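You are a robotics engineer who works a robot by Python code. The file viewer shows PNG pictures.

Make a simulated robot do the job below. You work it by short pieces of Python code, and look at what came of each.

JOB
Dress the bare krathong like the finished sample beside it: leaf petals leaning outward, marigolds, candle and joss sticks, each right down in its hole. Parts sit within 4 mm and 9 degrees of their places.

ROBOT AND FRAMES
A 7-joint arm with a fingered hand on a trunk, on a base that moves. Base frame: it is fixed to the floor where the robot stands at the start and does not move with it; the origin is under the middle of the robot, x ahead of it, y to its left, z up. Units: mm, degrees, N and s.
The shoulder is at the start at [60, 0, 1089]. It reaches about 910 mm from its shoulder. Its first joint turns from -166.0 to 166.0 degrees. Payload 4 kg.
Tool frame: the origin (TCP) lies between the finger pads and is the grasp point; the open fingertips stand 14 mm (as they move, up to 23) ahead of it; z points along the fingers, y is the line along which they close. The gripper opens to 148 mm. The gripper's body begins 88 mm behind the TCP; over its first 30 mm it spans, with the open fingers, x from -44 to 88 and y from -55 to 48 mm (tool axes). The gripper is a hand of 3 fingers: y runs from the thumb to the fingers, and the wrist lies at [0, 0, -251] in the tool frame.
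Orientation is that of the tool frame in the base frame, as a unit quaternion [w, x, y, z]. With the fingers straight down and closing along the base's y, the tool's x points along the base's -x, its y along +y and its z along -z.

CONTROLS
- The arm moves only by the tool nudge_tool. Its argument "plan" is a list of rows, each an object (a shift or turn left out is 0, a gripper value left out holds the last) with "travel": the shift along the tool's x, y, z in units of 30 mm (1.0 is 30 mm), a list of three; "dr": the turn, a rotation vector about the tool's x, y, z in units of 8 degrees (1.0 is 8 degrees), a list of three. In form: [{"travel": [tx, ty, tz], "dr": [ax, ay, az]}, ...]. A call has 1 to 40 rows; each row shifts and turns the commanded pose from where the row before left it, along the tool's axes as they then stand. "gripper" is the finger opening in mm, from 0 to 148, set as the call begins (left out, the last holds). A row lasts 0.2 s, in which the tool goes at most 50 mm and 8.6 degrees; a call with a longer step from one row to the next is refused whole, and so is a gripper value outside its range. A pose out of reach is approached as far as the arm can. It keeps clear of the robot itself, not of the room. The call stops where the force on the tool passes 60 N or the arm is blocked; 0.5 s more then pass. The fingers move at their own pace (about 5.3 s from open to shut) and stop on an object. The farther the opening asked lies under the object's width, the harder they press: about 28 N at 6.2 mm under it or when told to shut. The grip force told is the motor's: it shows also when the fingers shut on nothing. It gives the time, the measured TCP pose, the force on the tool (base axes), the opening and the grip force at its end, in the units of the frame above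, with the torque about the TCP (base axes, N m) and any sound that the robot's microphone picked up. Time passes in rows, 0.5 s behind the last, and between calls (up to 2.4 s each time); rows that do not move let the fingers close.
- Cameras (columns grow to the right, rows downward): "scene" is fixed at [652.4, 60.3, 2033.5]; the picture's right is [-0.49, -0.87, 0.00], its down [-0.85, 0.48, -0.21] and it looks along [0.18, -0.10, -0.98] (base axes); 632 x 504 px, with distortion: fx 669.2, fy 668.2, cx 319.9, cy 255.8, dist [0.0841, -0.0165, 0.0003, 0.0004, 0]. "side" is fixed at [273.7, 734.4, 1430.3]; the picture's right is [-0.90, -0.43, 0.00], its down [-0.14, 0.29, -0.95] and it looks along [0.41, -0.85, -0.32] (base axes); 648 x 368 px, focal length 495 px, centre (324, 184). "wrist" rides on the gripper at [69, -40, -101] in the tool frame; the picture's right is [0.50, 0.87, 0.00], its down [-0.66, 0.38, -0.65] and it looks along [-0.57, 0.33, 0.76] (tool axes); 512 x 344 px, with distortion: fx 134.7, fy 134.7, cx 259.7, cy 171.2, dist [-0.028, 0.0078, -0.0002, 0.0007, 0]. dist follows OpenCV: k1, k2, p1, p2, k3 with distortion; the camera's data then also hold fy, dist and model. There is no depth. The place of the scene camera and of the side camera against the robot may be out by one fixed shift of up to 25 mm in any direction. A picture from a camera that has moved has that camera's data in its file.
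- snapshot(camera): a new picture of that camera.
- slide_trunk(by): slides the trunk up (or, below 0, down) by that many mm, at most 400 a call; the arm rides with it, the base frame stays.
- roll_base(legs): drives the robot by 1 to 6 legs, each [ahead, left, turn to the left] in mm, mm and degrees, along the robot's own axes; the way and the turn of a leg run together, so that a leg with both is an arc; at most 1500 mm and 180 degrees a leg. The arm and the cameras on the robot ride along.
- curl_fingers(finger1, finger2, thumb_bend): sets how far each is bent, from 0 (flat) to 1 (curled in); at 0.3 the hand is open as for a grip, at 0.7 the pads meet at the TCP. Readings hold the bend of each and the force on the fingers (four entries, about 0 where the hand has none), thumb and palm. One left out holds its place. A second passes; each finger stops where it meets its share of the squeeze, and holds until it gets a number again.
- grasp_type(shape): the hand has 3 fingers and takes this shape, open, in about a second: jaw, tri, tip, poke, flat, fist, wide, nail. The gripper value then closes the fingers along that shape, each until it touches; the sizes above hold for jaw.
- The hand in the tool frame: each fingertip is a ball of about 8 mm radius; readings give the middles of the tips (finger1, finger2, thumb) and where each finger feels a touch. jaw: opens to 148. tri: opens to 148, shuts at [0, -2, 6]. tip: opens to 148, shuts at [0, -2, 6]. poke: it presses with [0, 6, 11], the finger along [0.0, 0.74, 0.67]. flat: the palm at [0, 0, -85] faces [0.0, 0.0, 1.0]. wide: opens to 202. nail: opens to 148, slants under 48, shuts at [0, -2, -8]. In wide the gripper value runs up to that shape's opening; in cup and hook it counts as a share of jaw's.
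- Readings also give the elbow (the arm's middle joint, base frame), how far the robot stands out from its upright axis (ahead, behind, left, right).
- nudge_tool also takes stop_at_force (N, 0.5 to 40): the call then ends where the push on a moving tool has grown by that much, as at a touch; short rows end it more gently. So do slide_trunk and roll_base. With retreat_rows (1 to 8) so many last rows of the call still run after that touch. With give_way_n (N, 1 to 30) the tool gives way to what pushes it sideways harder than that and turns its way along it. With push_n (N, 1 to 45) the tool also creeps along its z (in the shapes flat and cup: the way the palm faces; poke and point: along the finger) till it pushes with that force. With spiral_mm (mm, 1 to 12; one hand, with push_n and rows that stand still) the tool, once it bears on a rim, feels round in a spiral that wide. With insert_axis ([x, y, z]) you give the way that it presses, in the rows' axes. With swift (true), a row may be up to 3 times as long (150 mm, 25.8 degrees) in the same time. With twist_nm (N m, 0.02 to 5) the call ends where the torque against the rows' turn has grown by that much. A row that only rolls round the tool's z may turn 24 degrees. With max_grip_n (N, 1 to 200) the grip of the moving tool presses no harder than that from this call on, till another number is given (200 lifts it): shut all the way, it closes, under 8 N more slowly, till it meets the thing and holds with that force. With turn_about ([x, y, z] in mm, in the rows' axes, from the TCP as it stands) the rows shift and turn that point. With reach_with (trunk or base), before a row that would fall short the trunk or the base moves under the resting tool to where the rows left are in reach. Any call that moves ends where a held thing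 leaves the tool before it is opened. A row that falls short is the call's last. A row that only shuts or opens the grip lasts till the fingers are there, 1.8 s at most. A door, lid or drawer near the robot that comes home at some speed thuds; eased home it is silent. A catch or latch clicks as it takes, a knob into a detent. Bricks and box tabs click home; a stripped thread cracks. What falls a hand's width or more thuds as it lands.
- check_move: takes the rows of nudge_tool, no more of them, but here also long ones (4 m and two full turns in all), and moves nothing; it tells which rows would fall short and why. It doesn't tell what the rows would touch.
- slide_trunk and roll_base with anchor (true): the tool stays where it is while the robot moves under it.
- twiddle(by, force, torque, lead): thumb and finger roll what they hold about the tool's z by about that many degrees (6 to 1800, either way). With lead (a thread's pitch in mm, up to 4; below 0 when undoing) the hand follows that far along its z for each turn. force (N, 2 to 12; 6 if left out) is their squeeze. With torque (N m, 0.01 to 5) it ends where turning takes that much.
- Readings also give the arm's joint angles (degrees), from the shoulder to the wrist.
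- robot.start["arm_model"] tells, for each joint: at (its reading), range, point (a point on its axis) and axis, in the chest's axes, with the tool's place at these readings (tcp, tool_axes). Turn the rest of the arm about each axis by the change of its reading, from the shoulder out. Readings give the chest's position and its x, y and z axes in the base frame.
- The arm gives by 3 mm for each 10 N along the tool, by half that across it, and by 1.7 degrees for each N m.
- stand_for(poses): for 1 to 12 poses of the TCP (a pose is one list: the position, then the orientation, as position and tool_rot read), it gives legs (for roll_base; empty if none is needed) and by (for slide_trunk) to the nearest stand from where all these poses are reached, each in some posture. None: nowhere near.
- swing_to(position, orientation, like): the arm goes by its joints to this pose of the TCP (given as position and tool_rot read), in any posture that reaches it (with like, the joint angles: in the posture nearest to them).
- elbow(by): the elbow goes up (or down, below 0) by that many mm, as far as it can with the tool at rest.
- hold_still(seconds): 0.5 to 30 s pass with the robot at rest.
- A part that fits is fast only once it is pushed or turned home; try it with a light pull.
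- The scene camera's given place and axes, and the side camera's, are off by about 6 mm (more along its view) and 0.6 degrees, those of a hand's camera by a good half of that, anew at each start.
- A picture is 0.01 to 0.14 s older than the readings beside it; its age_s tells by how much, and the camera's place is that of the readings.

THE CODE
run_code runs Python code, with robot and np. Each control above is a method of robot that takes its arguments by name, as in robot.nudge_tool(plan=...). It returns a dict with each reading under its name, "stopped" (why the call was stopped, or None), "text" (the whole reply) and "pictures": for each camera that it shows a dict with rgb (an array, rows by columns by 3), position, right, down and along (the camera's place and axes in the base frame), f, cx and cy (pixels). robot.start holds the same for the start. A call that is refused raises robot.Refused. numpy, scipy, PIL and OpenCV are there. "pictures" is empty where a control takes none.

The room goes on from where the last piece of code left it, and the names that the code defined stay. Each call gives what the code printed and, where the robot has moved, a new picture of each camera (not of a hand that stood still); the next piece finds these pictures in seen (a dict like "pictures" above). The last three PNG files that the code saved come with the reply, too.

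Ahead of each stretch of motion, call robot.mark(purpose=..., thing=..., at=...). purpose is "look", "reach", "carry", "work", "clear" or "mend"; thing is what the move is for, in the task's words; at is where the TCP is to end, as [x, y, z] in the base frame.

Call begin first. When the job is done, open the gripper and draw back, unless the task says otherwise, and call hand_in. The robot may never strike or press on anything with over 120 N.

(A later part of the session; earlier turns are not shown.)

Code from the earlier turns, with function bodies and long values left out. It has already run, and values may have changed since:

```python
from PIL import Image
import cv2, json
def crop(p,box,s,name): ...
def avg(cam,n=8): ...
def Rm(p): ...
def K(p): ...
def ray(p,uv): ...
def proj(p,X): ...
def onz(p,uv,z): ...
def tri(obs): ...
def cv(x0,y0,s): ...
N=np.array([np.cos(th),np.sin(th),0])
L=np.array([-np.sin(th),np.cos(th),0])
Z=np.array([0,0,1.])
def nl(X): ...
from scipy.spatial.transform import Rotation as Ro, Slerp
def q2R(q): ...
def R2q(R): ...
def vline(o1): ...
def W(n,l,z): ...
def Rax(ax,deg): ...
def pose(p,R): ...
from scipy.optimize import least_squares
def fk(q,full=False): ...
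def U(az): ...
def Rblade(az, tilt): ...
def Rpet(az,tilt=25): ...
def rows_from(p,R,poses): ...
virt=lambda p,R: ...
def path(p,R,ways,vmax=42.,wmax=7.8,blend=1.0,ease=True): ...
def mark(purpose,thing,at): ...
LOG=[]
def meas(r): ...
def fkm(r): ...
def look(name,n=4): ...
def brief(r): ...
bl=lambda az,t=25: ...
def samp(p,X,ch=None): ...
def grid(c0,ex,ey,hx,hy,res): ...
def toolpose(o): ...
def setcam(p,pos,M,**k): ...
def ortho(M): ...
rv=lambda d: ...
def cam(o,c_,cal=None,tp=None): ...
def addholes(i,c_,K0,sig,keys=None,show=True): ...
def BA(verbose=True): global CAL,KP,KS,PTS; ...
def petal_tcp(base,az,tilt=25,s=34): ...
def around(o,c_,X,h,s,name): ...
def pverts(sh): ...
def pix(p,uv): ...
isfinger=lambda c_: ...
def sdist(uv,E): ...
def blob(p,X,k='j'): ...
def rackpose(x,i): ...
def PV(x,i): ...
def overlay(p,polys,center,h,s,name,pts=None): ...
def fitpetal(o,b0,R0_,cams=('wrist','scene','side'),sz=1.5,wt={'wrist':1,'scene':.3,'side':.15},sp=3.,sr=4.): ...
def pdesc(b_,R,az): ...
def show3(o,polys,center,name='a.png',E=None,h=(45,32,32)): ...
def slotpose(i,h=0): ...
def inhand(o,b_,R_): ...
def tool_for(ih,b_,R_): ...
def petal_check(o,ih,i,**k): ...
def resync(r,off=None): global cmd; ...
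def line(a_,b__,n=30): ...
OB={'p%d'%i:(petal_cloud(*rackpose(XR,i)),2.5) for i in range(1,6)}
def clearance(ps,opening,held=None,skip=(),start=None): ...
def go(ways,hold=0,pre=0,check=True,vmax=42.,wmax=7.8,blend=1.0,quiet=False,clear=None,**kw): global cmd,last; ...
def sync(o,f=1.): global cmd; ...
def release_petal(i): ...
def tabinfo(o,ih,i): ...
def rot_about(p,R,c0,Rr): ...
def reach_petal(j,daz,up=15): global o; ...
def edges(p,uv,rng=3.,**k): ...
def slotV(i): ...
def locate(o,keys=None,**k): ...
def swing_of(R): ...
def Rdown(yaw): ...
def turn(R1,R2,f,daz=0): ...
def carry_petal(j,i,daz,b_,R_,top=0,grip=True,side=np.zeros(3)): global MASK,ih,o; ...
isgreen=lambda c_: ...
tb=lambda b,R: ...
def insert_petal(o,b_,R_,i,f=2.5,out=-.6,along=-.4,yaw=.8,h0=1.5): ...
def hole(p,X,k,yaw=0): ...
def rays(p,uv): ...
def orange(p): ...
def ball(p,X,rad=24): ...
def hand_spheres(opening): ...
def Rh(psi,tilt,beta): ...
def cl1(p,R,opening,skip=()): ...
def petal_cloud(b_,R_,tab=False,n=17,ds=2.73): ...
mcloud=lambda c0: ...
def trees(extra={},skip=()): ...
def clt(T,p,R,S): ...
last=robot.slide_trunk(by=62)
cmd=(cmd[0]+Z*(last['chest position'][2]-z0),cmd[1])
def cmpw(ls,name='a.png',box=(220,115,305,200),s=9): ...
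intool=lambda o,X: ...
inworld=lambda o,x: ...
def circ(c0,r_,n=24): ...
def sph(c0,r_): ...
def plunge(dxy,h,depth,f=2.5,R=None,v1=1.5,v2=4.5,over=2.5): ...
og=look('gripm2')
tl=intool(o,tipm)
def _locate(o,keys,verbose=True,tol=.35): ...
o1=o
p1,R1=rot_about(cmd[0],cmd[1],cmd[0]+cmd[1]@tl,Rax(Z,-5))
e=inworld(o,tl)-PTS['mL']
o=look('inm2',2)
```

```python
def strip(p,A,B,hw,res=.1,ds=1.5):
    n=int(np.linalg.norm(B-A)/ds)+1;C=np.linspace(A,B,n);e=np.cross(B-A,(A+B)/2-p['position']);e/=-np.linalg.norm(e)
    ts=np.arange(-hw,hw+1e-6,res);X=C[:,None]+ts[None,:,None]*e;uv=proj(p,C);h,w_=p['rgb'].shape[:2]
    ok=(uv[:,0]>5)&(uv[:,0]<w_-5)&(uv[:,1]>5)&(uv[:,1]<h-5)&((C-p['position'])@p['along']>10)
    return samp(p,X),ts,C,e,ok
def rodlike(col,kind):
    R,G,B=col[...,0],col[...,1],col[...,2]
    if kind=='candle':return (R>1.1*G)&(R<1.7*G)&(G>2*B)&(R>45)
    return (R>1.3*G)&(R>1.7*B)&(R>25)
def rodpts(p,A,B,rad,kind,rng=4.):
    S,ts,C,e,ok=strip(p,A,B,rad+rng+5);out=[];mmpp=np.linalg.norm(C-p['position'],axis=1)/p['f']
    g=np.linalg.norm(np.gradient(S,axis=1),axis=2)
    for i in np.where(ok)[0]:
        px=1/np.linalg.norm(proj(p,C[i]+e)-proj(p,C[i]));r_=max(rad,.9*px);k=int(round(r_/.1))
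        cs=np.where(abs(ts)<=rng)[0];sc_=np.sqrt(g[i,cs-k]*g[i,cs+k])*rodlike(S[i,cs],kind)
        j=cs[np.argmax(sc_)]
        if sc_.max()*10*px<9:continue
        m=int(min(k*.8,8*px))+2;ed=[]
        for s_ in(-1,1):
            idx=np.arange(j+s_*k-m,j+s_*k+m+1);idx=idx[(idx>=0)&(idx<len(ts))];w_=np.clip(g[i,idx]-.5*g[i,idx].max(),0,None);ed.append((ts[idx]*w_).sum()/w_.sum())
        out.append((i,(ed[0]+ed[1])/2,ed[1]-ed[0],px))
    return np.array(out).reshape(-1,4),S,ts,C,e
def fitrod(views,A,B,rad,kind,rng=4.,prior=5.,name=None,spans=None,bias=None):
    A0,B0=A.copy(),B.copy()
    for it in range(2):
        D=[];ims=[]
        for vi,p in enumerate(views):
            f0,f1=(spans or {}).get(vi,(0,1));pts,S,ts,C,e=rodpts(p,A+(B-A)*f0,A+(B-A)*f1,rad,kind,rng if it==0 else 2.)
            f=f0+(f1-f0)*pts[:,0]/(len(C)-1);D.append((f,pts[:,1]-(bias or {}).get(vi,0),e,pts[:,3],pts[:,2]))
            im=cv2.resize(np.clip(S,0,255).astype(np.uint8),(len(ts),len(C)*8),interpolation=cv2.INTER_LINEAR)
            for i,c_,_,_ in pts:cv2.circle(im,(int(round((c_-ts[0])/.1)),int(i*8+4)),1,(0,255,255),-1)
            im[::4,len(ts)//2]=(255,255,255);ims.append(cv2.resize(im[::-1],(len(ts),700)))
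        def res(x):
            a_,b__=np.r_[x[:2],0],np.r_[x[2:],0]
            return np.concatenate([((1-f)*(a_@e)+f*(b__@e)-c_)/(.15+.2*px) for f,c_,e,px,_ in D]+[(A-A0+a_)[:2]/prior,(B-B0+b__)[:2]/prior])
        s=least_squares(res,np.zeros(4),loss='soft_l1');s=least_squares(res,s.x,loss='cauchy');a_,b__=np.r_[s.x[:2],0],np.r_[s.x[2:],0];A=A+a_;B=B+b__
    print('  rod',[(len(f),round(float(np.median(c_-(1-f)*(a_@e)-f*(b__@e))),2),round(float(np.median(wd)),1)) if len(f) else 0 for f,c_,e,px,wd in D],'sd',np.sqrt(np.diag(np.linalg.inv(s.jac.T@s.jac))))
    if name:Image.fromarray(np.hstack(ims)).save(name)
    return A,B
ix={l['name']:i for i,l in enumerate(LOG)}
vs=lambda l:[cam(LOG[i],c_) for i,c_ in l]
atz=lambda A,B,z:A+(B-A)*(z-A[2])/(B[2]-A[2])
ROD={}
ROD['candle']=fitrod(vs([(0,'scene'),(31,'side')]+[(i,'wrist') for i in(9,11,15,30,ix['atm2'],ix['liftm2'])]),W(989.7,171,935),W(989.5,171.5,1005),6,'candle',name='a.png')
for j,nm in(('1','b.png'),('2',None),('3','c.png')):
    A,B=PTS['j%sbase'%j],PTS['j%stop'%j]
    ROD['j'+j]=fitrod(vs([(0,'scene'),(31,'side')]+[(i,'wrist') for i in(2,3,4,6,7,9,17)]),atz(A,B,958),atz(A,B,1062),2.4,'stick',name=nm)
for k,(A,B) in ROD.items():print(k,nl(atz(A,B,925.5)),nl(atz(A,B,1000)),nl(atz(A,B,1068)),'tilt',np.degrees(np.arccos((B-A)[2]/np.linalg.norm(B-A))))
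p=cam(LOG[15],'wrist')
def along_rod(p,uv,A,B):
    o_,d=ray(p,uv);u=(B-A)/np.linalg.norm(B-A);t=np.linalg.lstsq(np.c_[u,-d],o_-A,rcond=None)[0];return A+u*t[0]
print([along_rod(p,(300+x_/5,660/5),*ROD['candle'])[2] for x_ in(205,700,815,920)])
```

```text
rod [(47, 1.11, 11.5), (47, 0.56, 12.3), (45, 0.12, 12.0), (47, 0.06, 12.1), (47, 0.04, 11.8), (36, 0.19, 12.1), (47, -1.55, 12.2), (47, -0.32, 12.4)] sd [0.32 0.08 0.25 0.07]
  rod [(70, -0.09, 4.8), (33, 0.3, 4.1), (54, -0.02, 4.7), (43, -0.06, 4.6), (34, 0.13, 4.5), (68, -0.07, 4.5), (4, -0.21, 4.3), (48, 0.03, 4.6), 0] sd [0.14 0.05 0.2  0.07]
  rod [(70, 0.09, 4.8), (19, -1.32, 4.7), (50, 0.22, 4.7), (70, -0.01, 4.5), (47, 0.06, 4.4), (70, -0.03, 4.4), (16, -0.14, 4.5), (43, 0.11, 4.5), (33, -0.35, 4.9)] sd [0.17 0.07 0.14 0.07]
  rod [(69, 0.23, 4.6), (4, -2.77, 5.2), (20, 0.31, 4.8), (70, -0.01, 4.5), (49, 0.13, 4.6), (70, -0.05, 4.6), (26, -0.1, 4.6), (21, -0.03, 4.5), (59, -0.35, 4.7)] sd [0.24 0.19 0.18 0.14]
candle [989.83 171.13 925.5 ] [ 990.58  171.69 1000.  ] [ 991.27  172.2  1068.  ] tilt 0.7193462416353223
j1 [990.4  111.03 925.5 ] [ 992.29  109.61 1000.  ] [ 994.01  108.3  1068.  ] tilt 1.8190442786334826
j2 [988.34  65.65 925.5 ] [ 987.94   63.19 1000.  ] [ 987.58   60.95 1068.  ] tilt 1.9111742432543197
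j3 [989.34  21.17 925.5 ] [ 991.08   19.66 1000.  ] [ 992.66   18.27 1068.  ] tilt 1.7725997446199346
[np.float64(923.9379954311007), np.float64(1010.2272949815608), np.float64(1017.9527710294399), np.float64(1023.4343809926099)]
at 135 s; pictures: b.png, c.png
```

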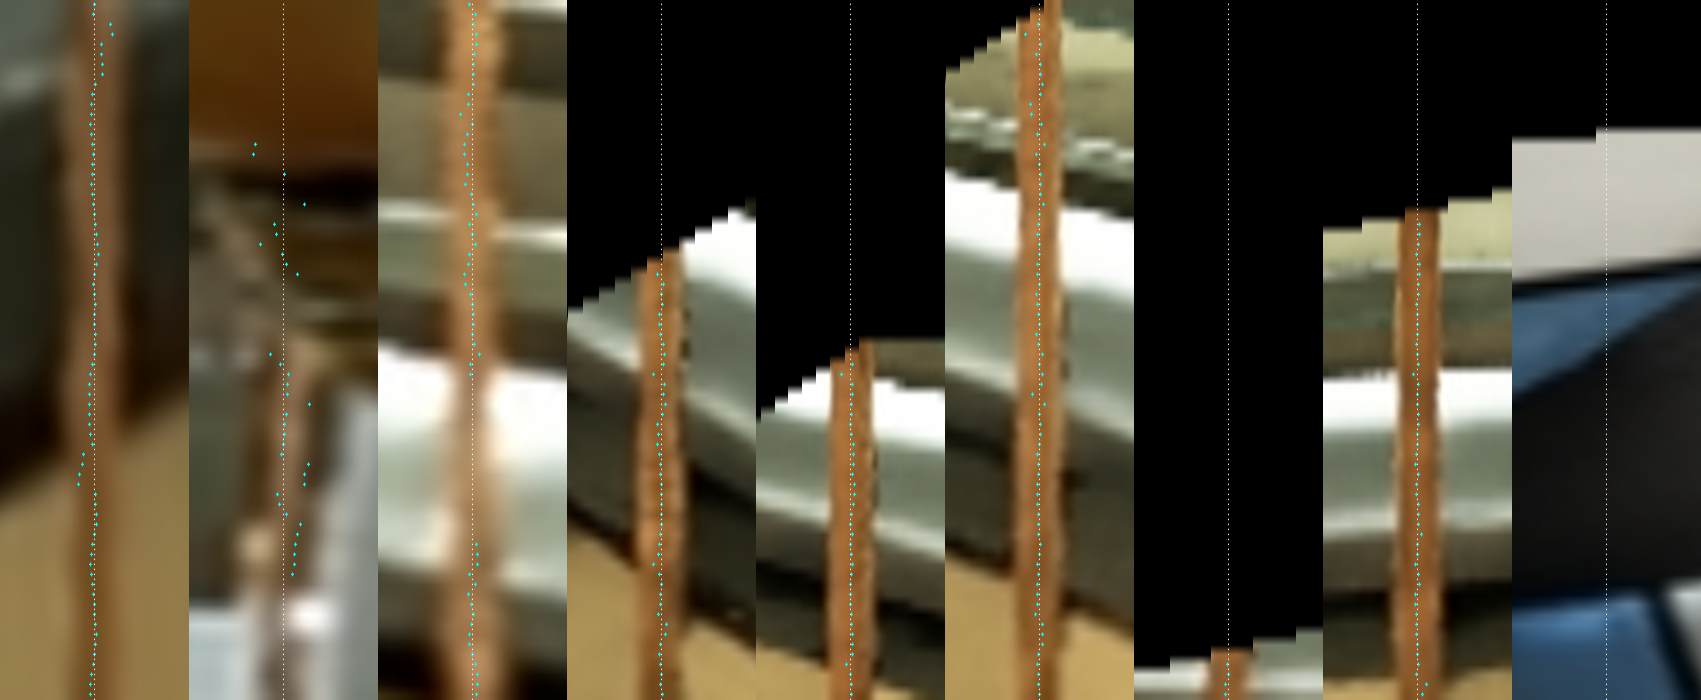

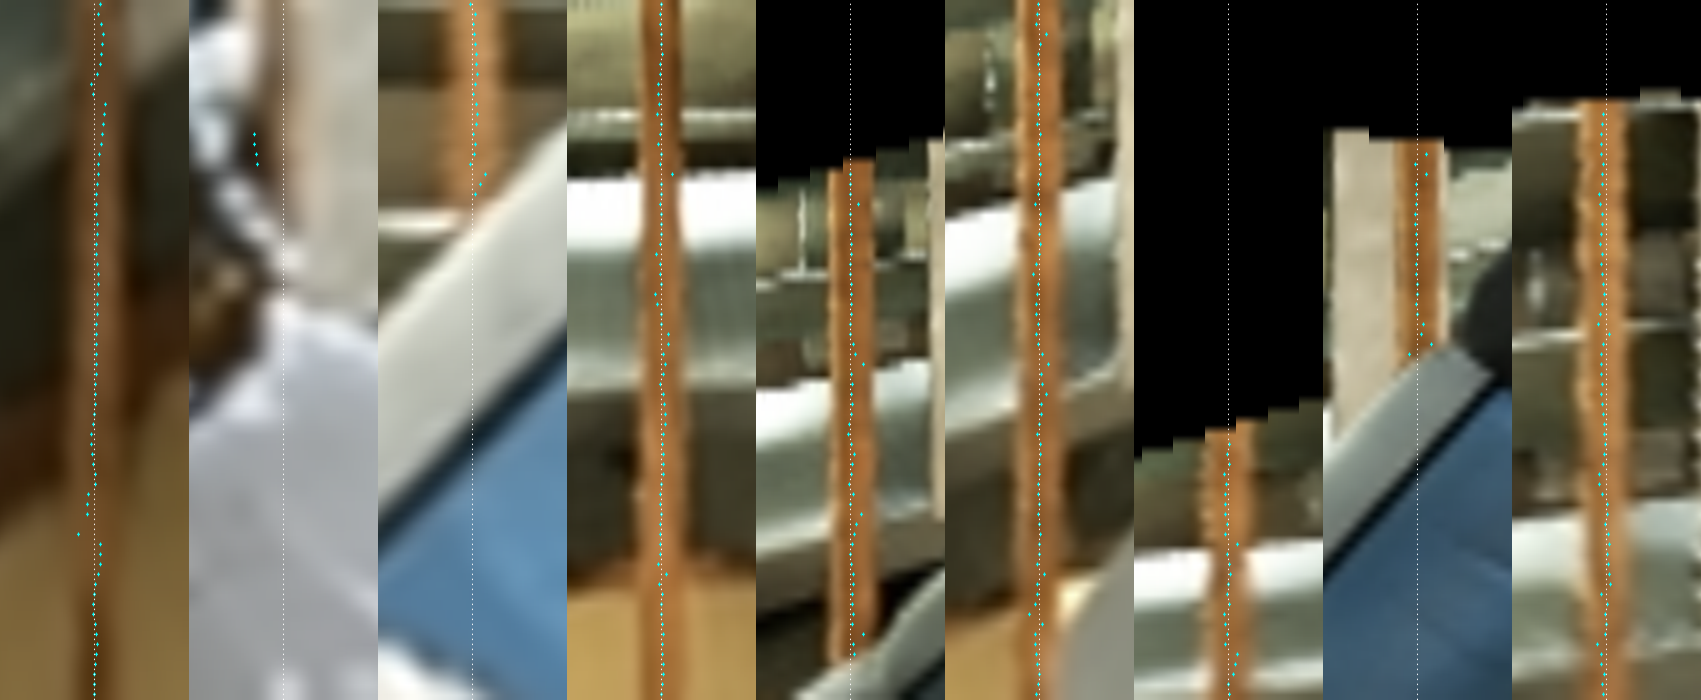

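```python
OB['kL']=mcloud(PTS['mL']+Z*16)
OB['candle']=(line(atz(*ROD['candle'],925),atz(*ROD['candle'],1018),60),6)
for j in '123':OB['j'+j]=(line(atz(*ROD['j'+j],925),atz(*ROD['j'+j],1068),80),2.3)
e=cmd[0]+Z*45+W(3,-4,0)
mark('clear','marigold',e)
go([(cmd[0]+Z*20+W(.5,-1,0),cmd[1],15),(e,cmd[1],30)],pre=1,gripper=42,quiet=True)
Rg=Rh(244,10,186);g=atz(*ROD['candle'],985)-Rg[:,2]*6;pre=g+Z*50-N*3
mark('reach','candle',g)
R1=cmd[1]
ways=[(W(750,135,1048),turn(R1,Rg,.15)),(W(850,160,1062),turn(R1,Rg,.6)),(W(945,176,1054),Rh(244,14,186)),(pre,Rh(244,11,186),30),(g+Z*12,Rg,20),(g,Rg,10)]
go(ways,gripper=28,clear=(28,))
o=look('atc');o['tp']=toolpose(o);print(nl(o['tp'][0]-g))
A,B=fitrod([cam(o,'wrist'),cam(o,'side')],*ROD['candle'],6,'candle',name='a.png',prior=1)
print(nl(atz(A,B,985)-inworld(o,[0,0,6])))
```

```text
clearance (12 rows) {'kL': (25.4, 0), 'k2': (29.5, 4), 'j1': (10.2, 8), 'candle': (6.5, 9), 'blind': (20.8, 10)}
t 140.2 stop None nl [988.1 172.5 990.2] meas-cmd [-1.29  1.04 -0.71] rot [ 0.09 -0.04  0.06] F [-0.4  -0.67 -0.4 ] T [ 0.02  0.01 -0.01] w 28.2 ff 0.1 [0.0, 0.0, 0.0, 0.0, 0.1, 0.0]
  tips [[18.6, 11.0, 5.9], [-18.5, 10.6, 6.3], [-0.1, -21.6, 5.3]] q [4.2, 63.3, 22.8, 41.2, -21.4, 68.1, -113.6] elbow [ 623.31  120.06 1270.8 ] chest z 1149.0
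  >> joints allow a turn about the tool's z of: [300.0, -60.0]
[-1.04  2.17 -0.94]
  rod [(47, -0.0, 11.9), (47, -0.04, 11.7)] sd [0.24 0.19 0.26 0.2 ]
[-0.3  -3.21  0.94]
at 140 s; pictures: scene, wrist, side, a.png
```

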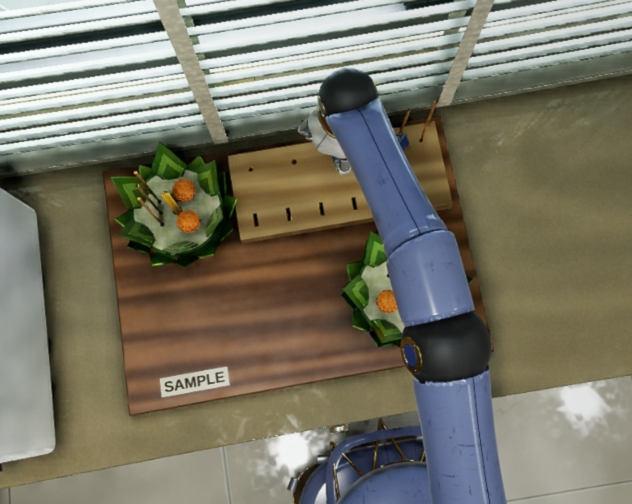

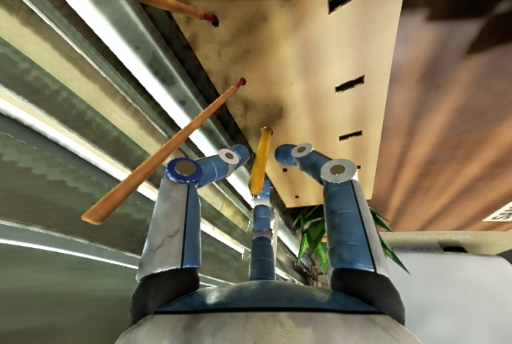

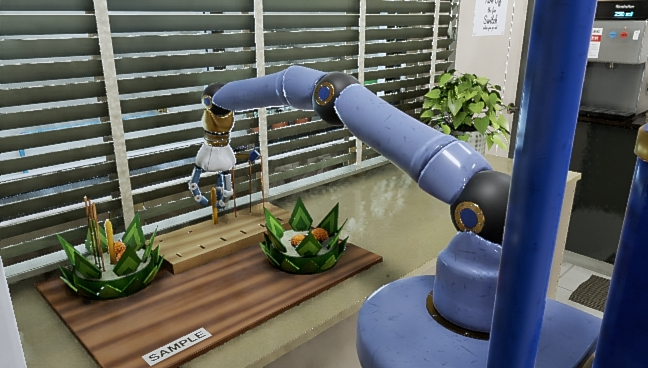

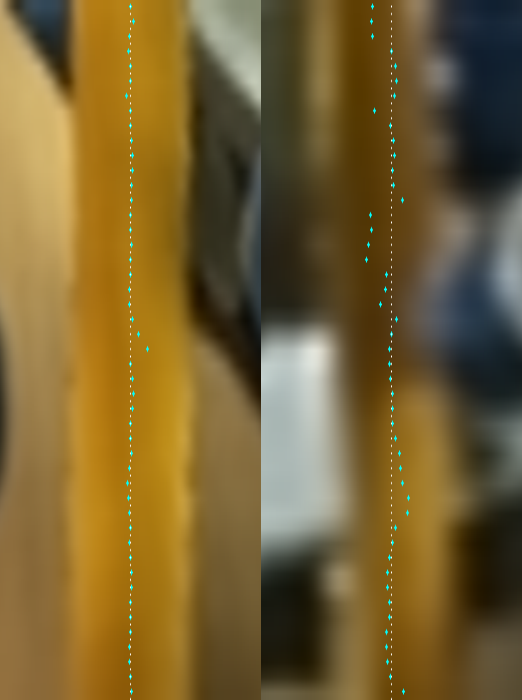

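```python
def locate_rods(o,names):
    tp=toolpose(o);tot=np.zeros(3)
    for it in range(2):
        p=cam(o,'wrist',tp=(tp[0]+tot,tp[1]));Am=[np.eye(2)/.8];bm=[-tot[:2]/.8];info=[]
        for k in names:
            A,B=ROD[k];pts,S,ts,C,e=rodpts(p,A,B,6 if k=='candle' else 2.3,'candle' if k=='candle' else 'stick',4 if it==0 else 2)
            if len(pts)>10:c_=np.median(pts[:,1]);Am.append(e[None,:2]/.25);bm.append([-c_/.25]);info.append((k,len(pts),round(c_,2)))
        tot[:2]+=np.linalg.lstsq(np.vstack(Am),np.concatenate(bm),rcond=None)[0]
    o['tp']=(tp[0]+tot,tp[1]);print('locate_rods',info,nl(tot),'tp-cmd',nl(o['tp'][0]-o['cmd'][0]))
locate_rods(o,['candle','j1'])
e=atz(*ROD['candle'],985)-inworld(o,[0,0,6]);print(nl(e))
assert np.linalg.norm(e-W(0.3,-2.6,.9))<1.5
go([(cmd[0]+e*[.9,.9,0],Rg)],blend=.2,hold=4,gripper=0,max_grip_n=14)
og=look('gripc');locate_rods(og,['j1'])
A,B=fitrod([cam(og,'wrist'),cam(og,'side')],*ROD['candle'],6,'candle',prior=2,bias={1:.5});print(nl(A),nl(B))
assert min(np.array(last['finger forces'])[[0,1,4]])>4
al,bl_=intool(og,A),intool(og,B);surf=intool(og,atz(A,B,925.5))
mark('carry','candle',PTS['candle']+Z*66)
go([(cmd[0]+Z*26,Rg,8),(cmd[0]+Z*50-N*16+L*2,Rg,25)],clear=(12,None,('candle',)))
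o=look('liftc',6);locate_rods(o,['j1','j2'])
A,B=fitrod([cam(o,'wrist'),cam(o,'side')],inworld(o,surf)-Z*10,inworld(o,bl_),6,'candle',name='c.png',bias={1:.5});print(nl(A),nl(B),nl(inworld(o,surf)),nl(inworld(o,bl_)))
si=around(o,'side',cmd[0]-Z*45,35,14,'b.png');w=around(o,'wrist',inworld(o,surf),25,20,'a.png')
```

```text
locate_rods [('candle', 47, np.float64(0.06)), ('j1', 70, np.float64(-0.15))] [-0.19 -1.18  0.  ] tp-cmd [-1.22  1.   -0.94]
[ 1.22 -1.01  0.94]
Traceback (most recent call last):
  File "code61", line 13, in <module>
    assert np.linalg.norm(e-W(0.3,-2.6,.9))<1.5
           ^^^^^^^^^^^^^^^^^^^^^^^^^^^^^^^^^^^^
AssertionError
at 140 s; pictures: none, as the robot has not moved
```

```python
go([(cmd[0]+W(1,-1.3,0),Rg)],blend=.2,hold=4,gripper=0,max_grip_n=14)
og=look('gripc');locate_rods(og,['j1'])
A,B=fitrod([cam(og,'wrist'),cam(og,'side')],*ROD['candle'],6,'candle',prior=2,bias={1:1.});print(nl(A),nl(B))
assert min(np.array(last['finger forces'])[[0,1,4]])>4
al,bl_=intool(og,A),intool(og,B);surf=intool(og,atz(A,B,925.5))
mark('carry','candle',PTS['candle']+Z*66)
go([(cmd[0]+Z*26,Rg,8),(cmd[0]+Z*50-N*16+L*2,Rg,25)],clear=(12,None,('candle',)))
o=look('liftc',6);locate_rods(o,['j1','j2'])
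A,B=fitrod([cam(o,'wrist'),cam(o,'side')],inworld(o,surf)-Z*10,inworld(o,bl_),6,'candle',name='c.png',bias={1:1.});print(nl(A),nl(B),nl(inworld(o,surf)),nl(inworld(o,bl_)))
si=around(o,'side',cmd[0]-Z*45,35,14,'b.png');w=around(o,'wrist',inworld(o,surf),25,20,'a.png')
```

```text
t 141.7 stop None nl [989.22 171.73 990.1 ] meas-cmd [-1.17  1.57 -0.81] rot [ 0.09 -0.04  0.06] F [-0.13  0.06 -0.6 ] T [0.01 0.01 0.  ] w 9.1 ff 13.8 [13.0, 12.5, 0.1, 0.0, 12.3, 0.0]
  tips [[8.8, 5.3, 5.0], [-9.2, 4.7, 5.3], [-0.3, -12.2, 5.3]] q [4.2, 63.6, 22.8, 40.6, -21.4, 68.5, -113.8] elbow [ 625.96  122.47 1270.1 ] chest z 1149.0
  >> mean force: [-0.45, -0.28, 0.44]
  >> touch: [[5.0, 2.1, 4.8], [-3.5, 2.3, 5.4], [0.0, -7.2, 5.6]]
  >> joints allow a turn about the tool's z of: [300.0, -60.0]
locate_rods [('j1', 70, np.float64(-0.06))] [ 0.13 -0.68  0.  ] tp-cmd [-1.21  1.11 -0.16]
  rod [(46, -0.01, 11.9), (34, 0.04, 11.9)] sd [0.27 0.22 0.23 0.19]
[991.91 172.17 935.  ] [ 990.12  170.01 1005.  ]
clearance (6 rows) {'j1': (11.1, 4), 'blind': (21.4, 2)}
t 143.4 stop None nl [ 971.89  171.57 1040.8 ] meas-cmd [-2.5  -0.6  -0.11] rot [ 0.11 -0.15  0.06] F [ 1.01 -0.17  0.1 ] T [ 0.01  0.01 -0.01] w 9.0 ff 13.7 [12.3, 11.9, 0.1, 0.0, 12.3, 0.0]
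  tips [[10.2, 4.6, 5.7], [-9.2, 4.7, 5.3], [-0.3, -12.2, 5.3]] q [5.4, 56.7, 23.5, 45.5, -20.5, 70.5, -113.1] elbow [ 608.64  116.27 1304.6 ] chest z 1149.0
  >> touch: [[6.1, 2.3, 6.7], [-3.4, 1.1, 4.6], [0.6, -7.2, 5.5]]
  >> joints allow a turn about the tool's z of: [300.0, -60.0]
locate_rods [('j1', 70, np.float64(-0.11)), ('j2', 70, np.float64(0.12))] [ 0.8  -0.33  0.  ] tp-cmd [-1.5  -0.42 -0.17]
  rod [(60, -0.01, 12.0), (50, -0.07, 12.7)] sd [0.21 0.18 0.25 0.21]
[976.92 172.35 965.5 ] [ 973.87  171.08 1055.  ] [975.91 173.   975.5 ] [ 973.82  170.46 1055.  ]
b.png side (182, 163, 14)
a.png wrist (242, 109, 20)
at 143 s; pictures: scene, wrist, side, c.png, b.png, a.png
```

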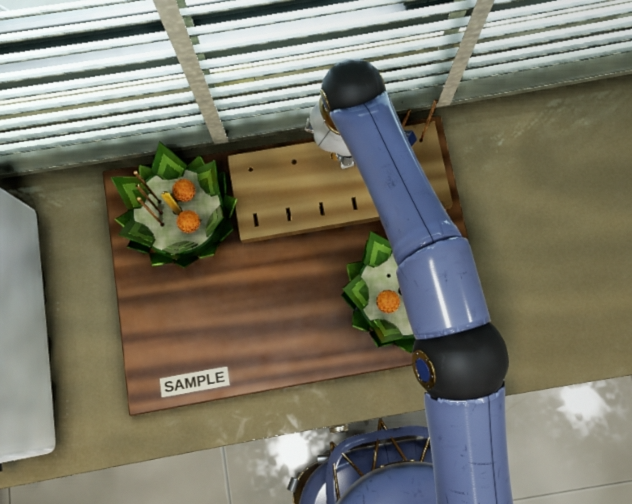

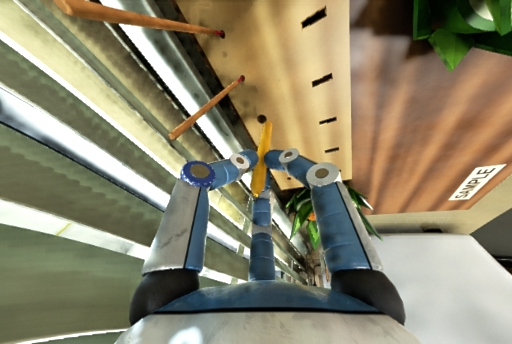

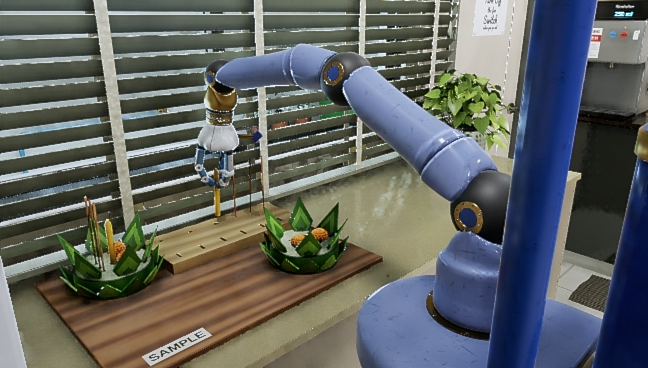

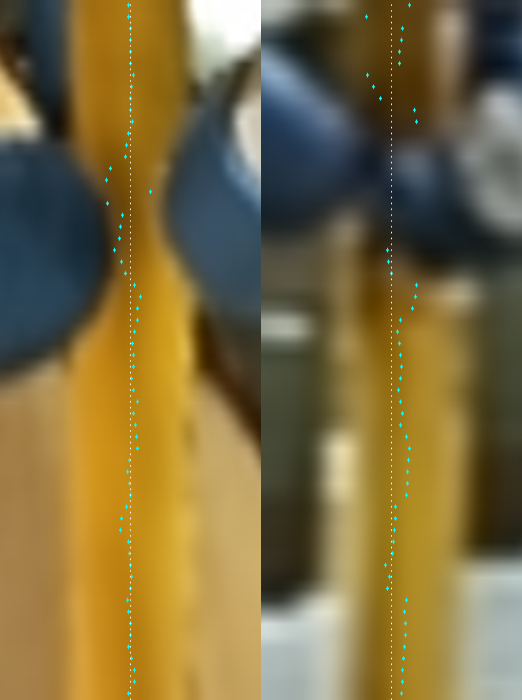

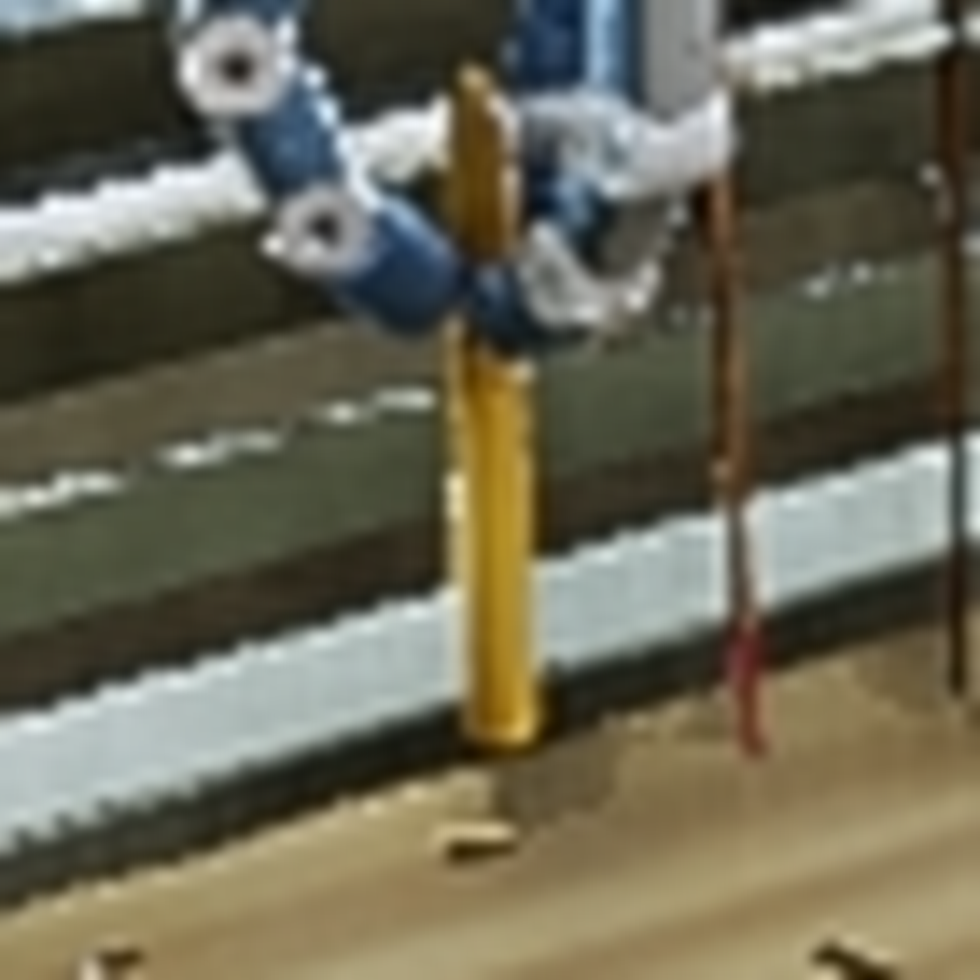

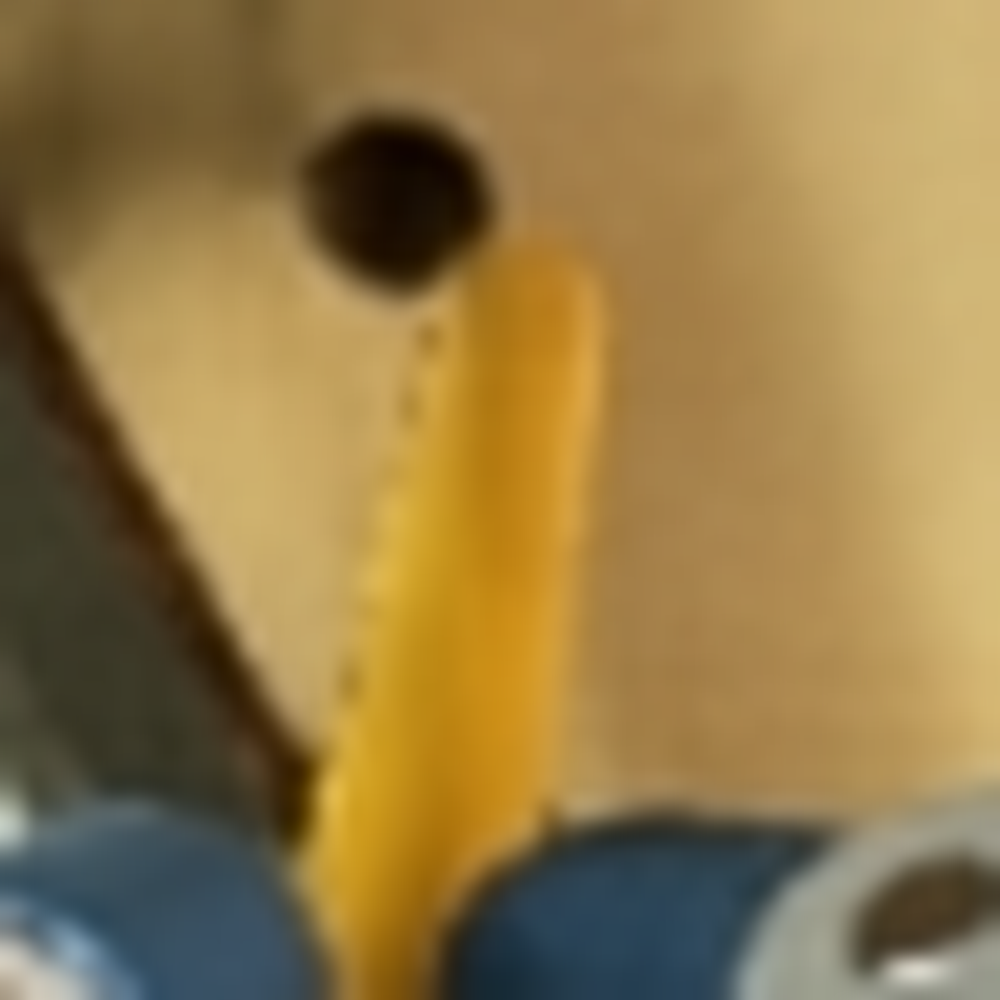

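```python
pw,ps_=cam(o,'wrist'),cam(o,'side')
e1,e2=along_rod(ps_,si(505,738),A,B),along_rod(pw,w(530,305),A,B);print(nl(e1),nl(e2),nl(onz(pw,w(530,305),e1[2])),'rack hole',nl(onz(pw,w(395,202),925.5)))
bot=atz(A,B,e1[2]);tl=intool(o,bot);hl=intool(o,B);DEPC=inworld(o,surf)[2]-bot[2];print('depth',DEPC)
def upright(R,axis_tool):
    u=R@axis_tool;u=u/np.linalg.norm(u);ax=np.cross(u,Z);return Ro.from_rotvec(ax*np.arcsin(np.linalg.norm(ax))/max(np.linalg.norm(ax),1e-9)).as_matrix()@R
OB.pop('candle')
Rq=Rax(Z,-30)@upright(Rg,hl-tl);hov=PTS['candle']+Z*4.5-Rq@tl
held=np.c_[line(tl,hl,20),np.full(20,6)]
ways=[(W(935,165,1080),turn(Rg,Rq,.1)),(W(850,140,1115),turn(Rg,Rq,.5)),(W(775,118,1105),turn(Rg,Rq,.9)),(hov+Z*42+N*4,Rq),(hov+Z*10,Rq,25),(hov,Rq,10)]
sync(o,.5)
go(ways,clear=(12,held,('disc',)))
FREE=['jL','jM','jR']
o=look('hovc');locate(o)
print('as held',nl(inworld(o,tl)-PTS['candle']))
A,B=fitrod([cam(o,'wrist'),cam(o,'side')],inworld(o,tl),inworld(o,hl),6,'candle',name='c.png',bias={1:1.},prior=2);print(nl(A-PTS['candle']),nl(B-PTS['candle']))
show3(o,[(circ(A,6),(255,0,0)),(circ(PTS['candle'],7.5),(0,255,255))],PTS['candle']+Z*8,h=(25,26,30))
```

```text
[977.46 172.58 949.67] [977.49 172.59 948.68] [976.79 172.43 949.67] rack hole [990.34 170.85 925.5 ]
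depth 25.83105345785839
clearance (10 rows) {'j1': (17.1, 0), 'rack': (21.5, 0), 'k2': (10.4, 4), 'kR': (6.4, 9), 'kL': (6.5, 8)}
t 145.7 stop None nl [ 736.95  108.66 1036.3 ] meas-cmd [ 0.68 -0.34  1.54] rot [-0.02  0.01  0.15] F [-0.23  0.34 -0.2 ] T [-0.01  0.01 -0.01] w 8.8 ff 13.6 [12.0, 11.5, 0.1, 0.0, 12.1, 0.0]
  tips [[9.5, 4.8, 6.1], [-7.9, 5.3, 5.9], [-0.3, -12.2, 5.3]] q [17.2, 16.5, 18.9, 114.1, -13.1, 43.7, -85.3] elbow [ 431.68  103.04 1462.8 ] chest z 1149.0
  >> touch: [[5.8, 2.7, 6.4], [-3.4, 2.4, 4.2], [0.0, -6.8, 5.1]]
  >> joints allow a turn about the tool's z of: [320.0, -130.0]
locate ['jM', 'jR'] rms 0.16 [-0.   -0.39 -0.03] [-0.  0. -0.] tp-cmd [ 0.75 -0.32  0.9 ]
as held [ 0.73 -0.38  5.4 ]
  rod [(67, 0.02, 11.8), (54, -0.03, 12.9)] sd [0.29 0.16 0.3  0.12]
[ 2.82 -0.75  5.4 ] [ -0.18  -0.3  110.8 ]
at 146 s; pictures: scene, wrist, side, c.png, a.png
```

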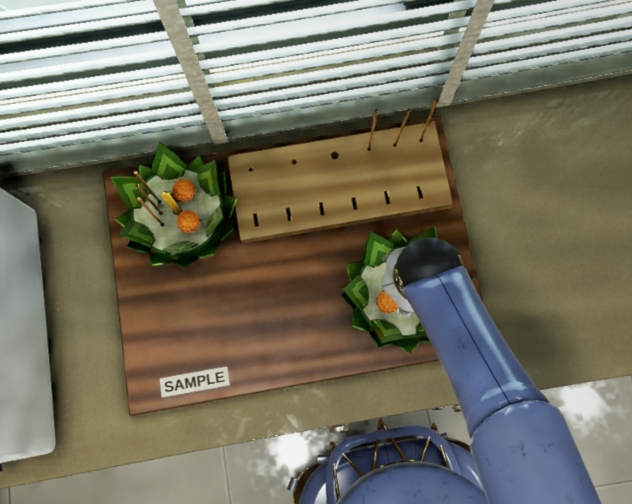

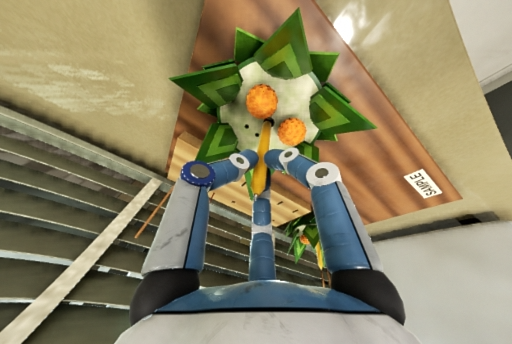

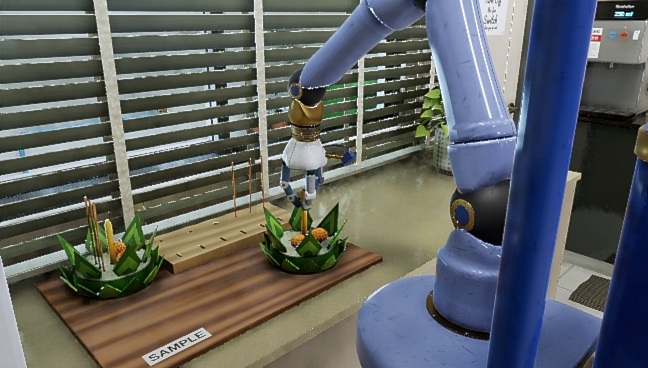

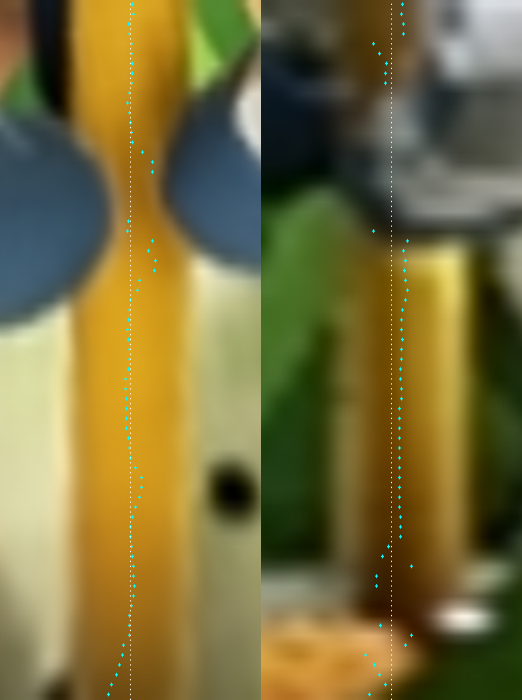

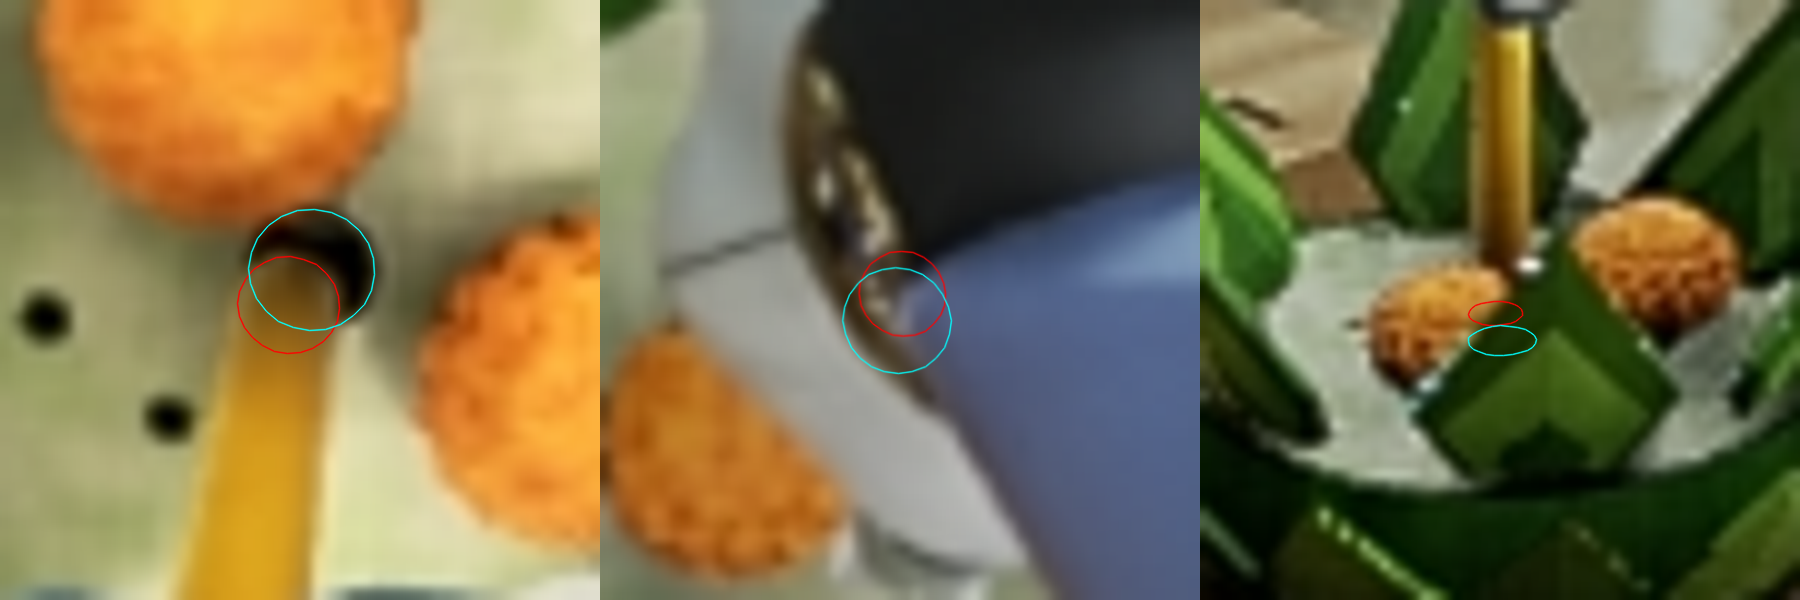

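```python
plunge(W(-2.5,1.3,0),5.4,DEPC)
o=look('inc',3);locate(o)
print('as held',nl(inworld(o,tl)-PTS['candle']))
A,B=fitrod([cam(o,'wrist'),cam(o,'side')],inworld(o,tl)+Z*28,inworld(o,hl),6,'candle',name='c.png',bias={1:.6},prior=2);print(nl(A-PTS['candle']),nl(B-PTS['candle']))
show3(o,[(circ(PTS['candle'],7.5),(0,255,255))],PTS['candle']+Z*8,h=(25,26,30))
```

```text
t 149.1 stop stopped in row 14: the force on the tool changed by as much as was asked; the commanded pose now lies on the row's line, as far along as the tool got nl [ 733.51  109.99 1004.3 ] meas-cmd [-0.25 -0.3   3.27] rot [-0.15 -0.09  0.15] F [-0.16  0.16  1.7 ] T [-0.06 -0.01  0.03] w 8.9 ff 13.9 [11.7, 12.3, 0.1, 0.1, 13.3, 0.0]
  tips [[10.3, 5.5, 5.0], [-9.6, 5.1, 5.0], [-0.3, -12.2, 5.3]] q [15.9, 19.2, 17.8, 117.0, -15.5, 38.3, -82.6] elbow [ 447.76  104.67 1455.5 ] chest z 1149.0
  >> touch: [[6.2, 2.2, 6.1], [-3.6, 1.8, 5.8], [-0.2, -6.9, 4.7]]
  >> joints allow a turn about the tool's z of: [320.0, -130.0]
  >> stopped in row 14: the force on the tool changed by as much as was asked; the commanded pose now lies on the row's line, as far along as the tool got
tip depth 26.0 of 25.8
locate ['jR'] rms 0.17 [-0.32  0.08 -0.08] [ 0.  0. -0.] tp-cmd [-0.49  0.63 -0.33]
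as held [ -2.81   1.73 -26.38]
  rod [(52, 0.03, 11.9), (36, 0.0, 11.1)] sd [0.37 0.16 0.43 0.14]
[4.4  4.32 1.62] [-4.88  1.39 79.02]
at 149 s; pictures: scene, wrist, side, c.png, a.png
```

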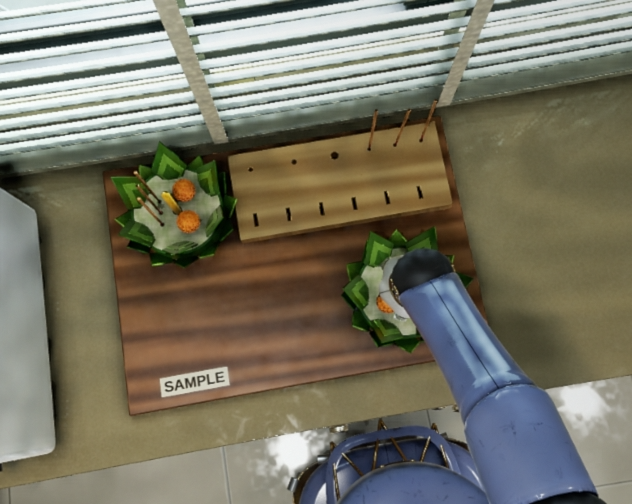

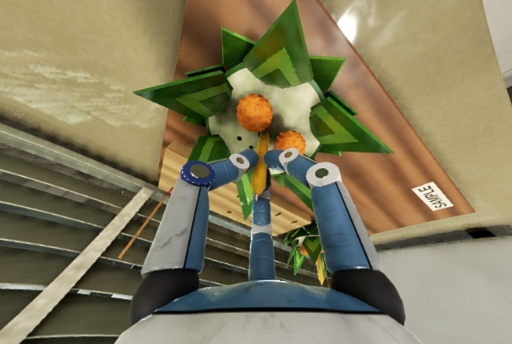

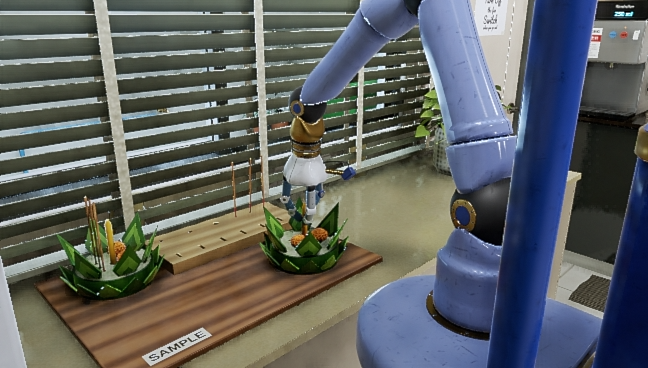

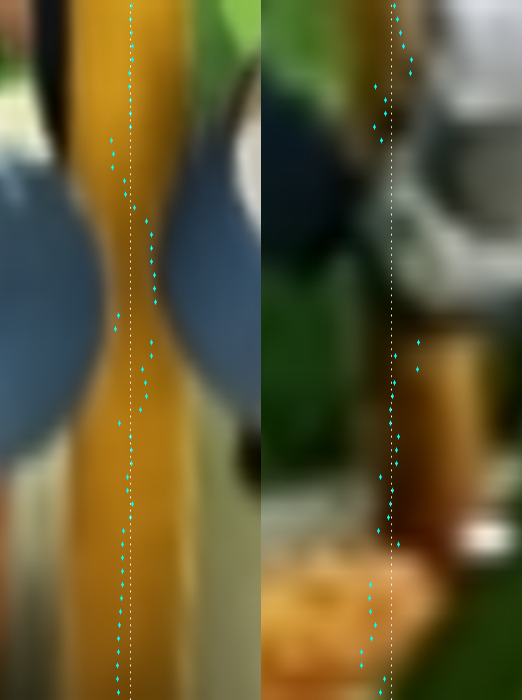

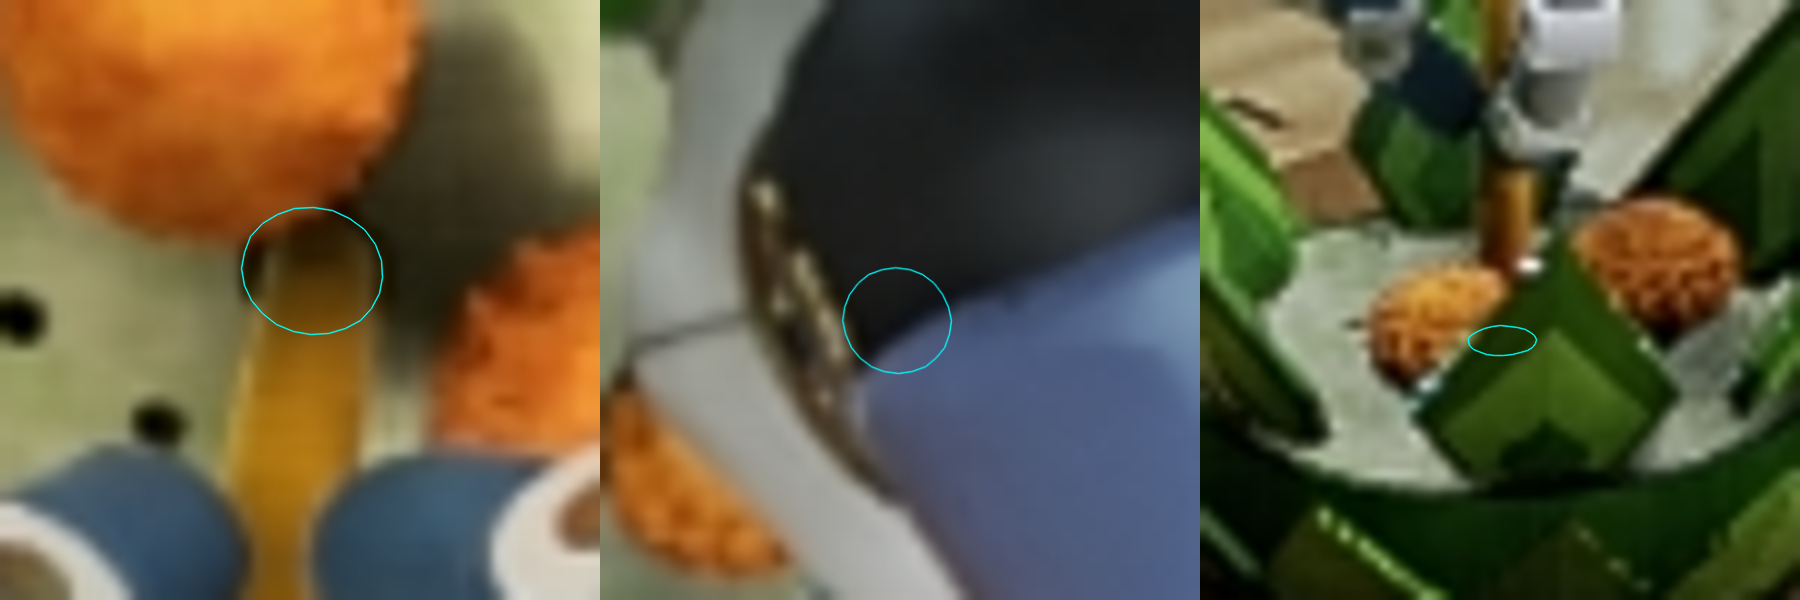

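```python
OB['kc']=(line(PTS['candle'],PTS['candle']+Z*92,60),6)
SHO=np.array(last['chest position'])+np.array(last['chest axes'][0])*60
HG=103
for j,skip in(('3',()),('2',('j3',)),('1',('j3','j2'))):
    c0=atz(*ROD['j'+j],925.5+HG)
    for psi in(210,216,224):
        for tilt in(10,11,12):
            R=Rh(psi,tilt,174);p=c0-R[:,2]*6
            if psi==216 or tilt==11:print(j,psi,tilt,cl1(p,R,18,skip),np.linalg.norm(p+Z*29-R[:,2]*251-SHO).round())
ex={}
for hk in('jL','jM','jR'):
    T=trees(ex)
    print(hk,[(psi,clt(T,PTS[hk]+Z*HG-Rh(psi,10,psi-42)[:,2]*6,Rh(psi,10,psi-42),hand_spheres(14))) for psi in range(175,250,10)])
    ex[hk]=(line(PTS[hk],PTS[hk]+Z*142,80),2.3)
for n_ in('gripc','liftc','hovc'):print(n_,[l['r']['t'] for l in LOG if l['name']==n_])
cmpw([l for l in LOG if l['name'] in('atc','gripc','liftc','hovc')],box=(240,110,285,200),s=10)
```

```text
3 210 11 [('j3', 5.8), ('blind', 7.3), ('j2', 23.6)] 665.0
3 216 10 [('j3', 5.9), ('blind', 8.8), ('j2', 21.6)] 669.0
3 216 11 [('j3', 5.8), ('blind', 9.7), ('j2', 21.0)] 665.0
3 216 12 [('j3', 5.8), ('blind', 10.6), ('j2', 20.3)] 660.0
3 224 11 [('j3', 5.8), ('blind', 13.9), ('j2', 15.7)] 665.0
2 210 11 [('j2', 5.9), ('blind', 11.6), ('j1', 19.4)] 655.0
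2 216 10 [('j2', 6.0), ('blind', 13.1), ('j1', 15.7)] 660.0
2 216 11 [('j2', 5.9), ('blind', 14.0), ('j1', 15.2)] 655.0
2 216 12 [('j2', 5.8), ('j1', 14.6), ('blind', 15.0)] 651.0
2 224 11 [('j2', 5.9), ('j1', 9.3), ('blind', 18.5)] 655.0
1 210 11 [('j1', 5.8), ('blind', 7.0), ('rack', 91.1)] 657.0
1 216 10 [('j1', 5.9), ('blind', 8.5), ('rack', 91.2)] 662.0
1 216 11 [('j1', 5.8), ('blind', 9.4), ('rack', 90.9)] 657.0
1 216 12 [('j1', 5.8), ('blind', 10.3), ('rack', 90.6)] 653.0
1 224 11 [('j1', 5.8), ('blind', 13.6), ('rack', 90.8)] 657.0
jL [(175, (8.5, 'kc')), (185, (10.5, 'kc')), (195, (12.9, 'kc')), (205, (15.4, 'kc')), (215, (14.9, 'kc')), (225, (12.0, 'kc')), (235, (9.0, 'kc')), (245, (6.2, 'kc'))]
jM [(175, (-0.9, 'jL')), (185, (2.2, 'jL')), (195, (4.7, 'jL')), (205, (3.1, 'kc')), (215, (1.0, 'kc')), (225, (-0.4, 'kc')), (235, (-2.5, 'jL')), (245, (-5.9, 'jL'))]
jR [(175, (-1.0, 'jM')), (185, (2.1, 'jM')), (195, (2.6, 'kc')), (205, (3.0, 'kc')), (215, (4.2, 'jM')), (225, (1.0, 'jM')), (235, (-2.3, 'jM')), (245, (-5.7, 'jM'))]
gripc [141.7]
liftc [143.4]
hovc [145.7]
at 149 s; pictures: a.png
```

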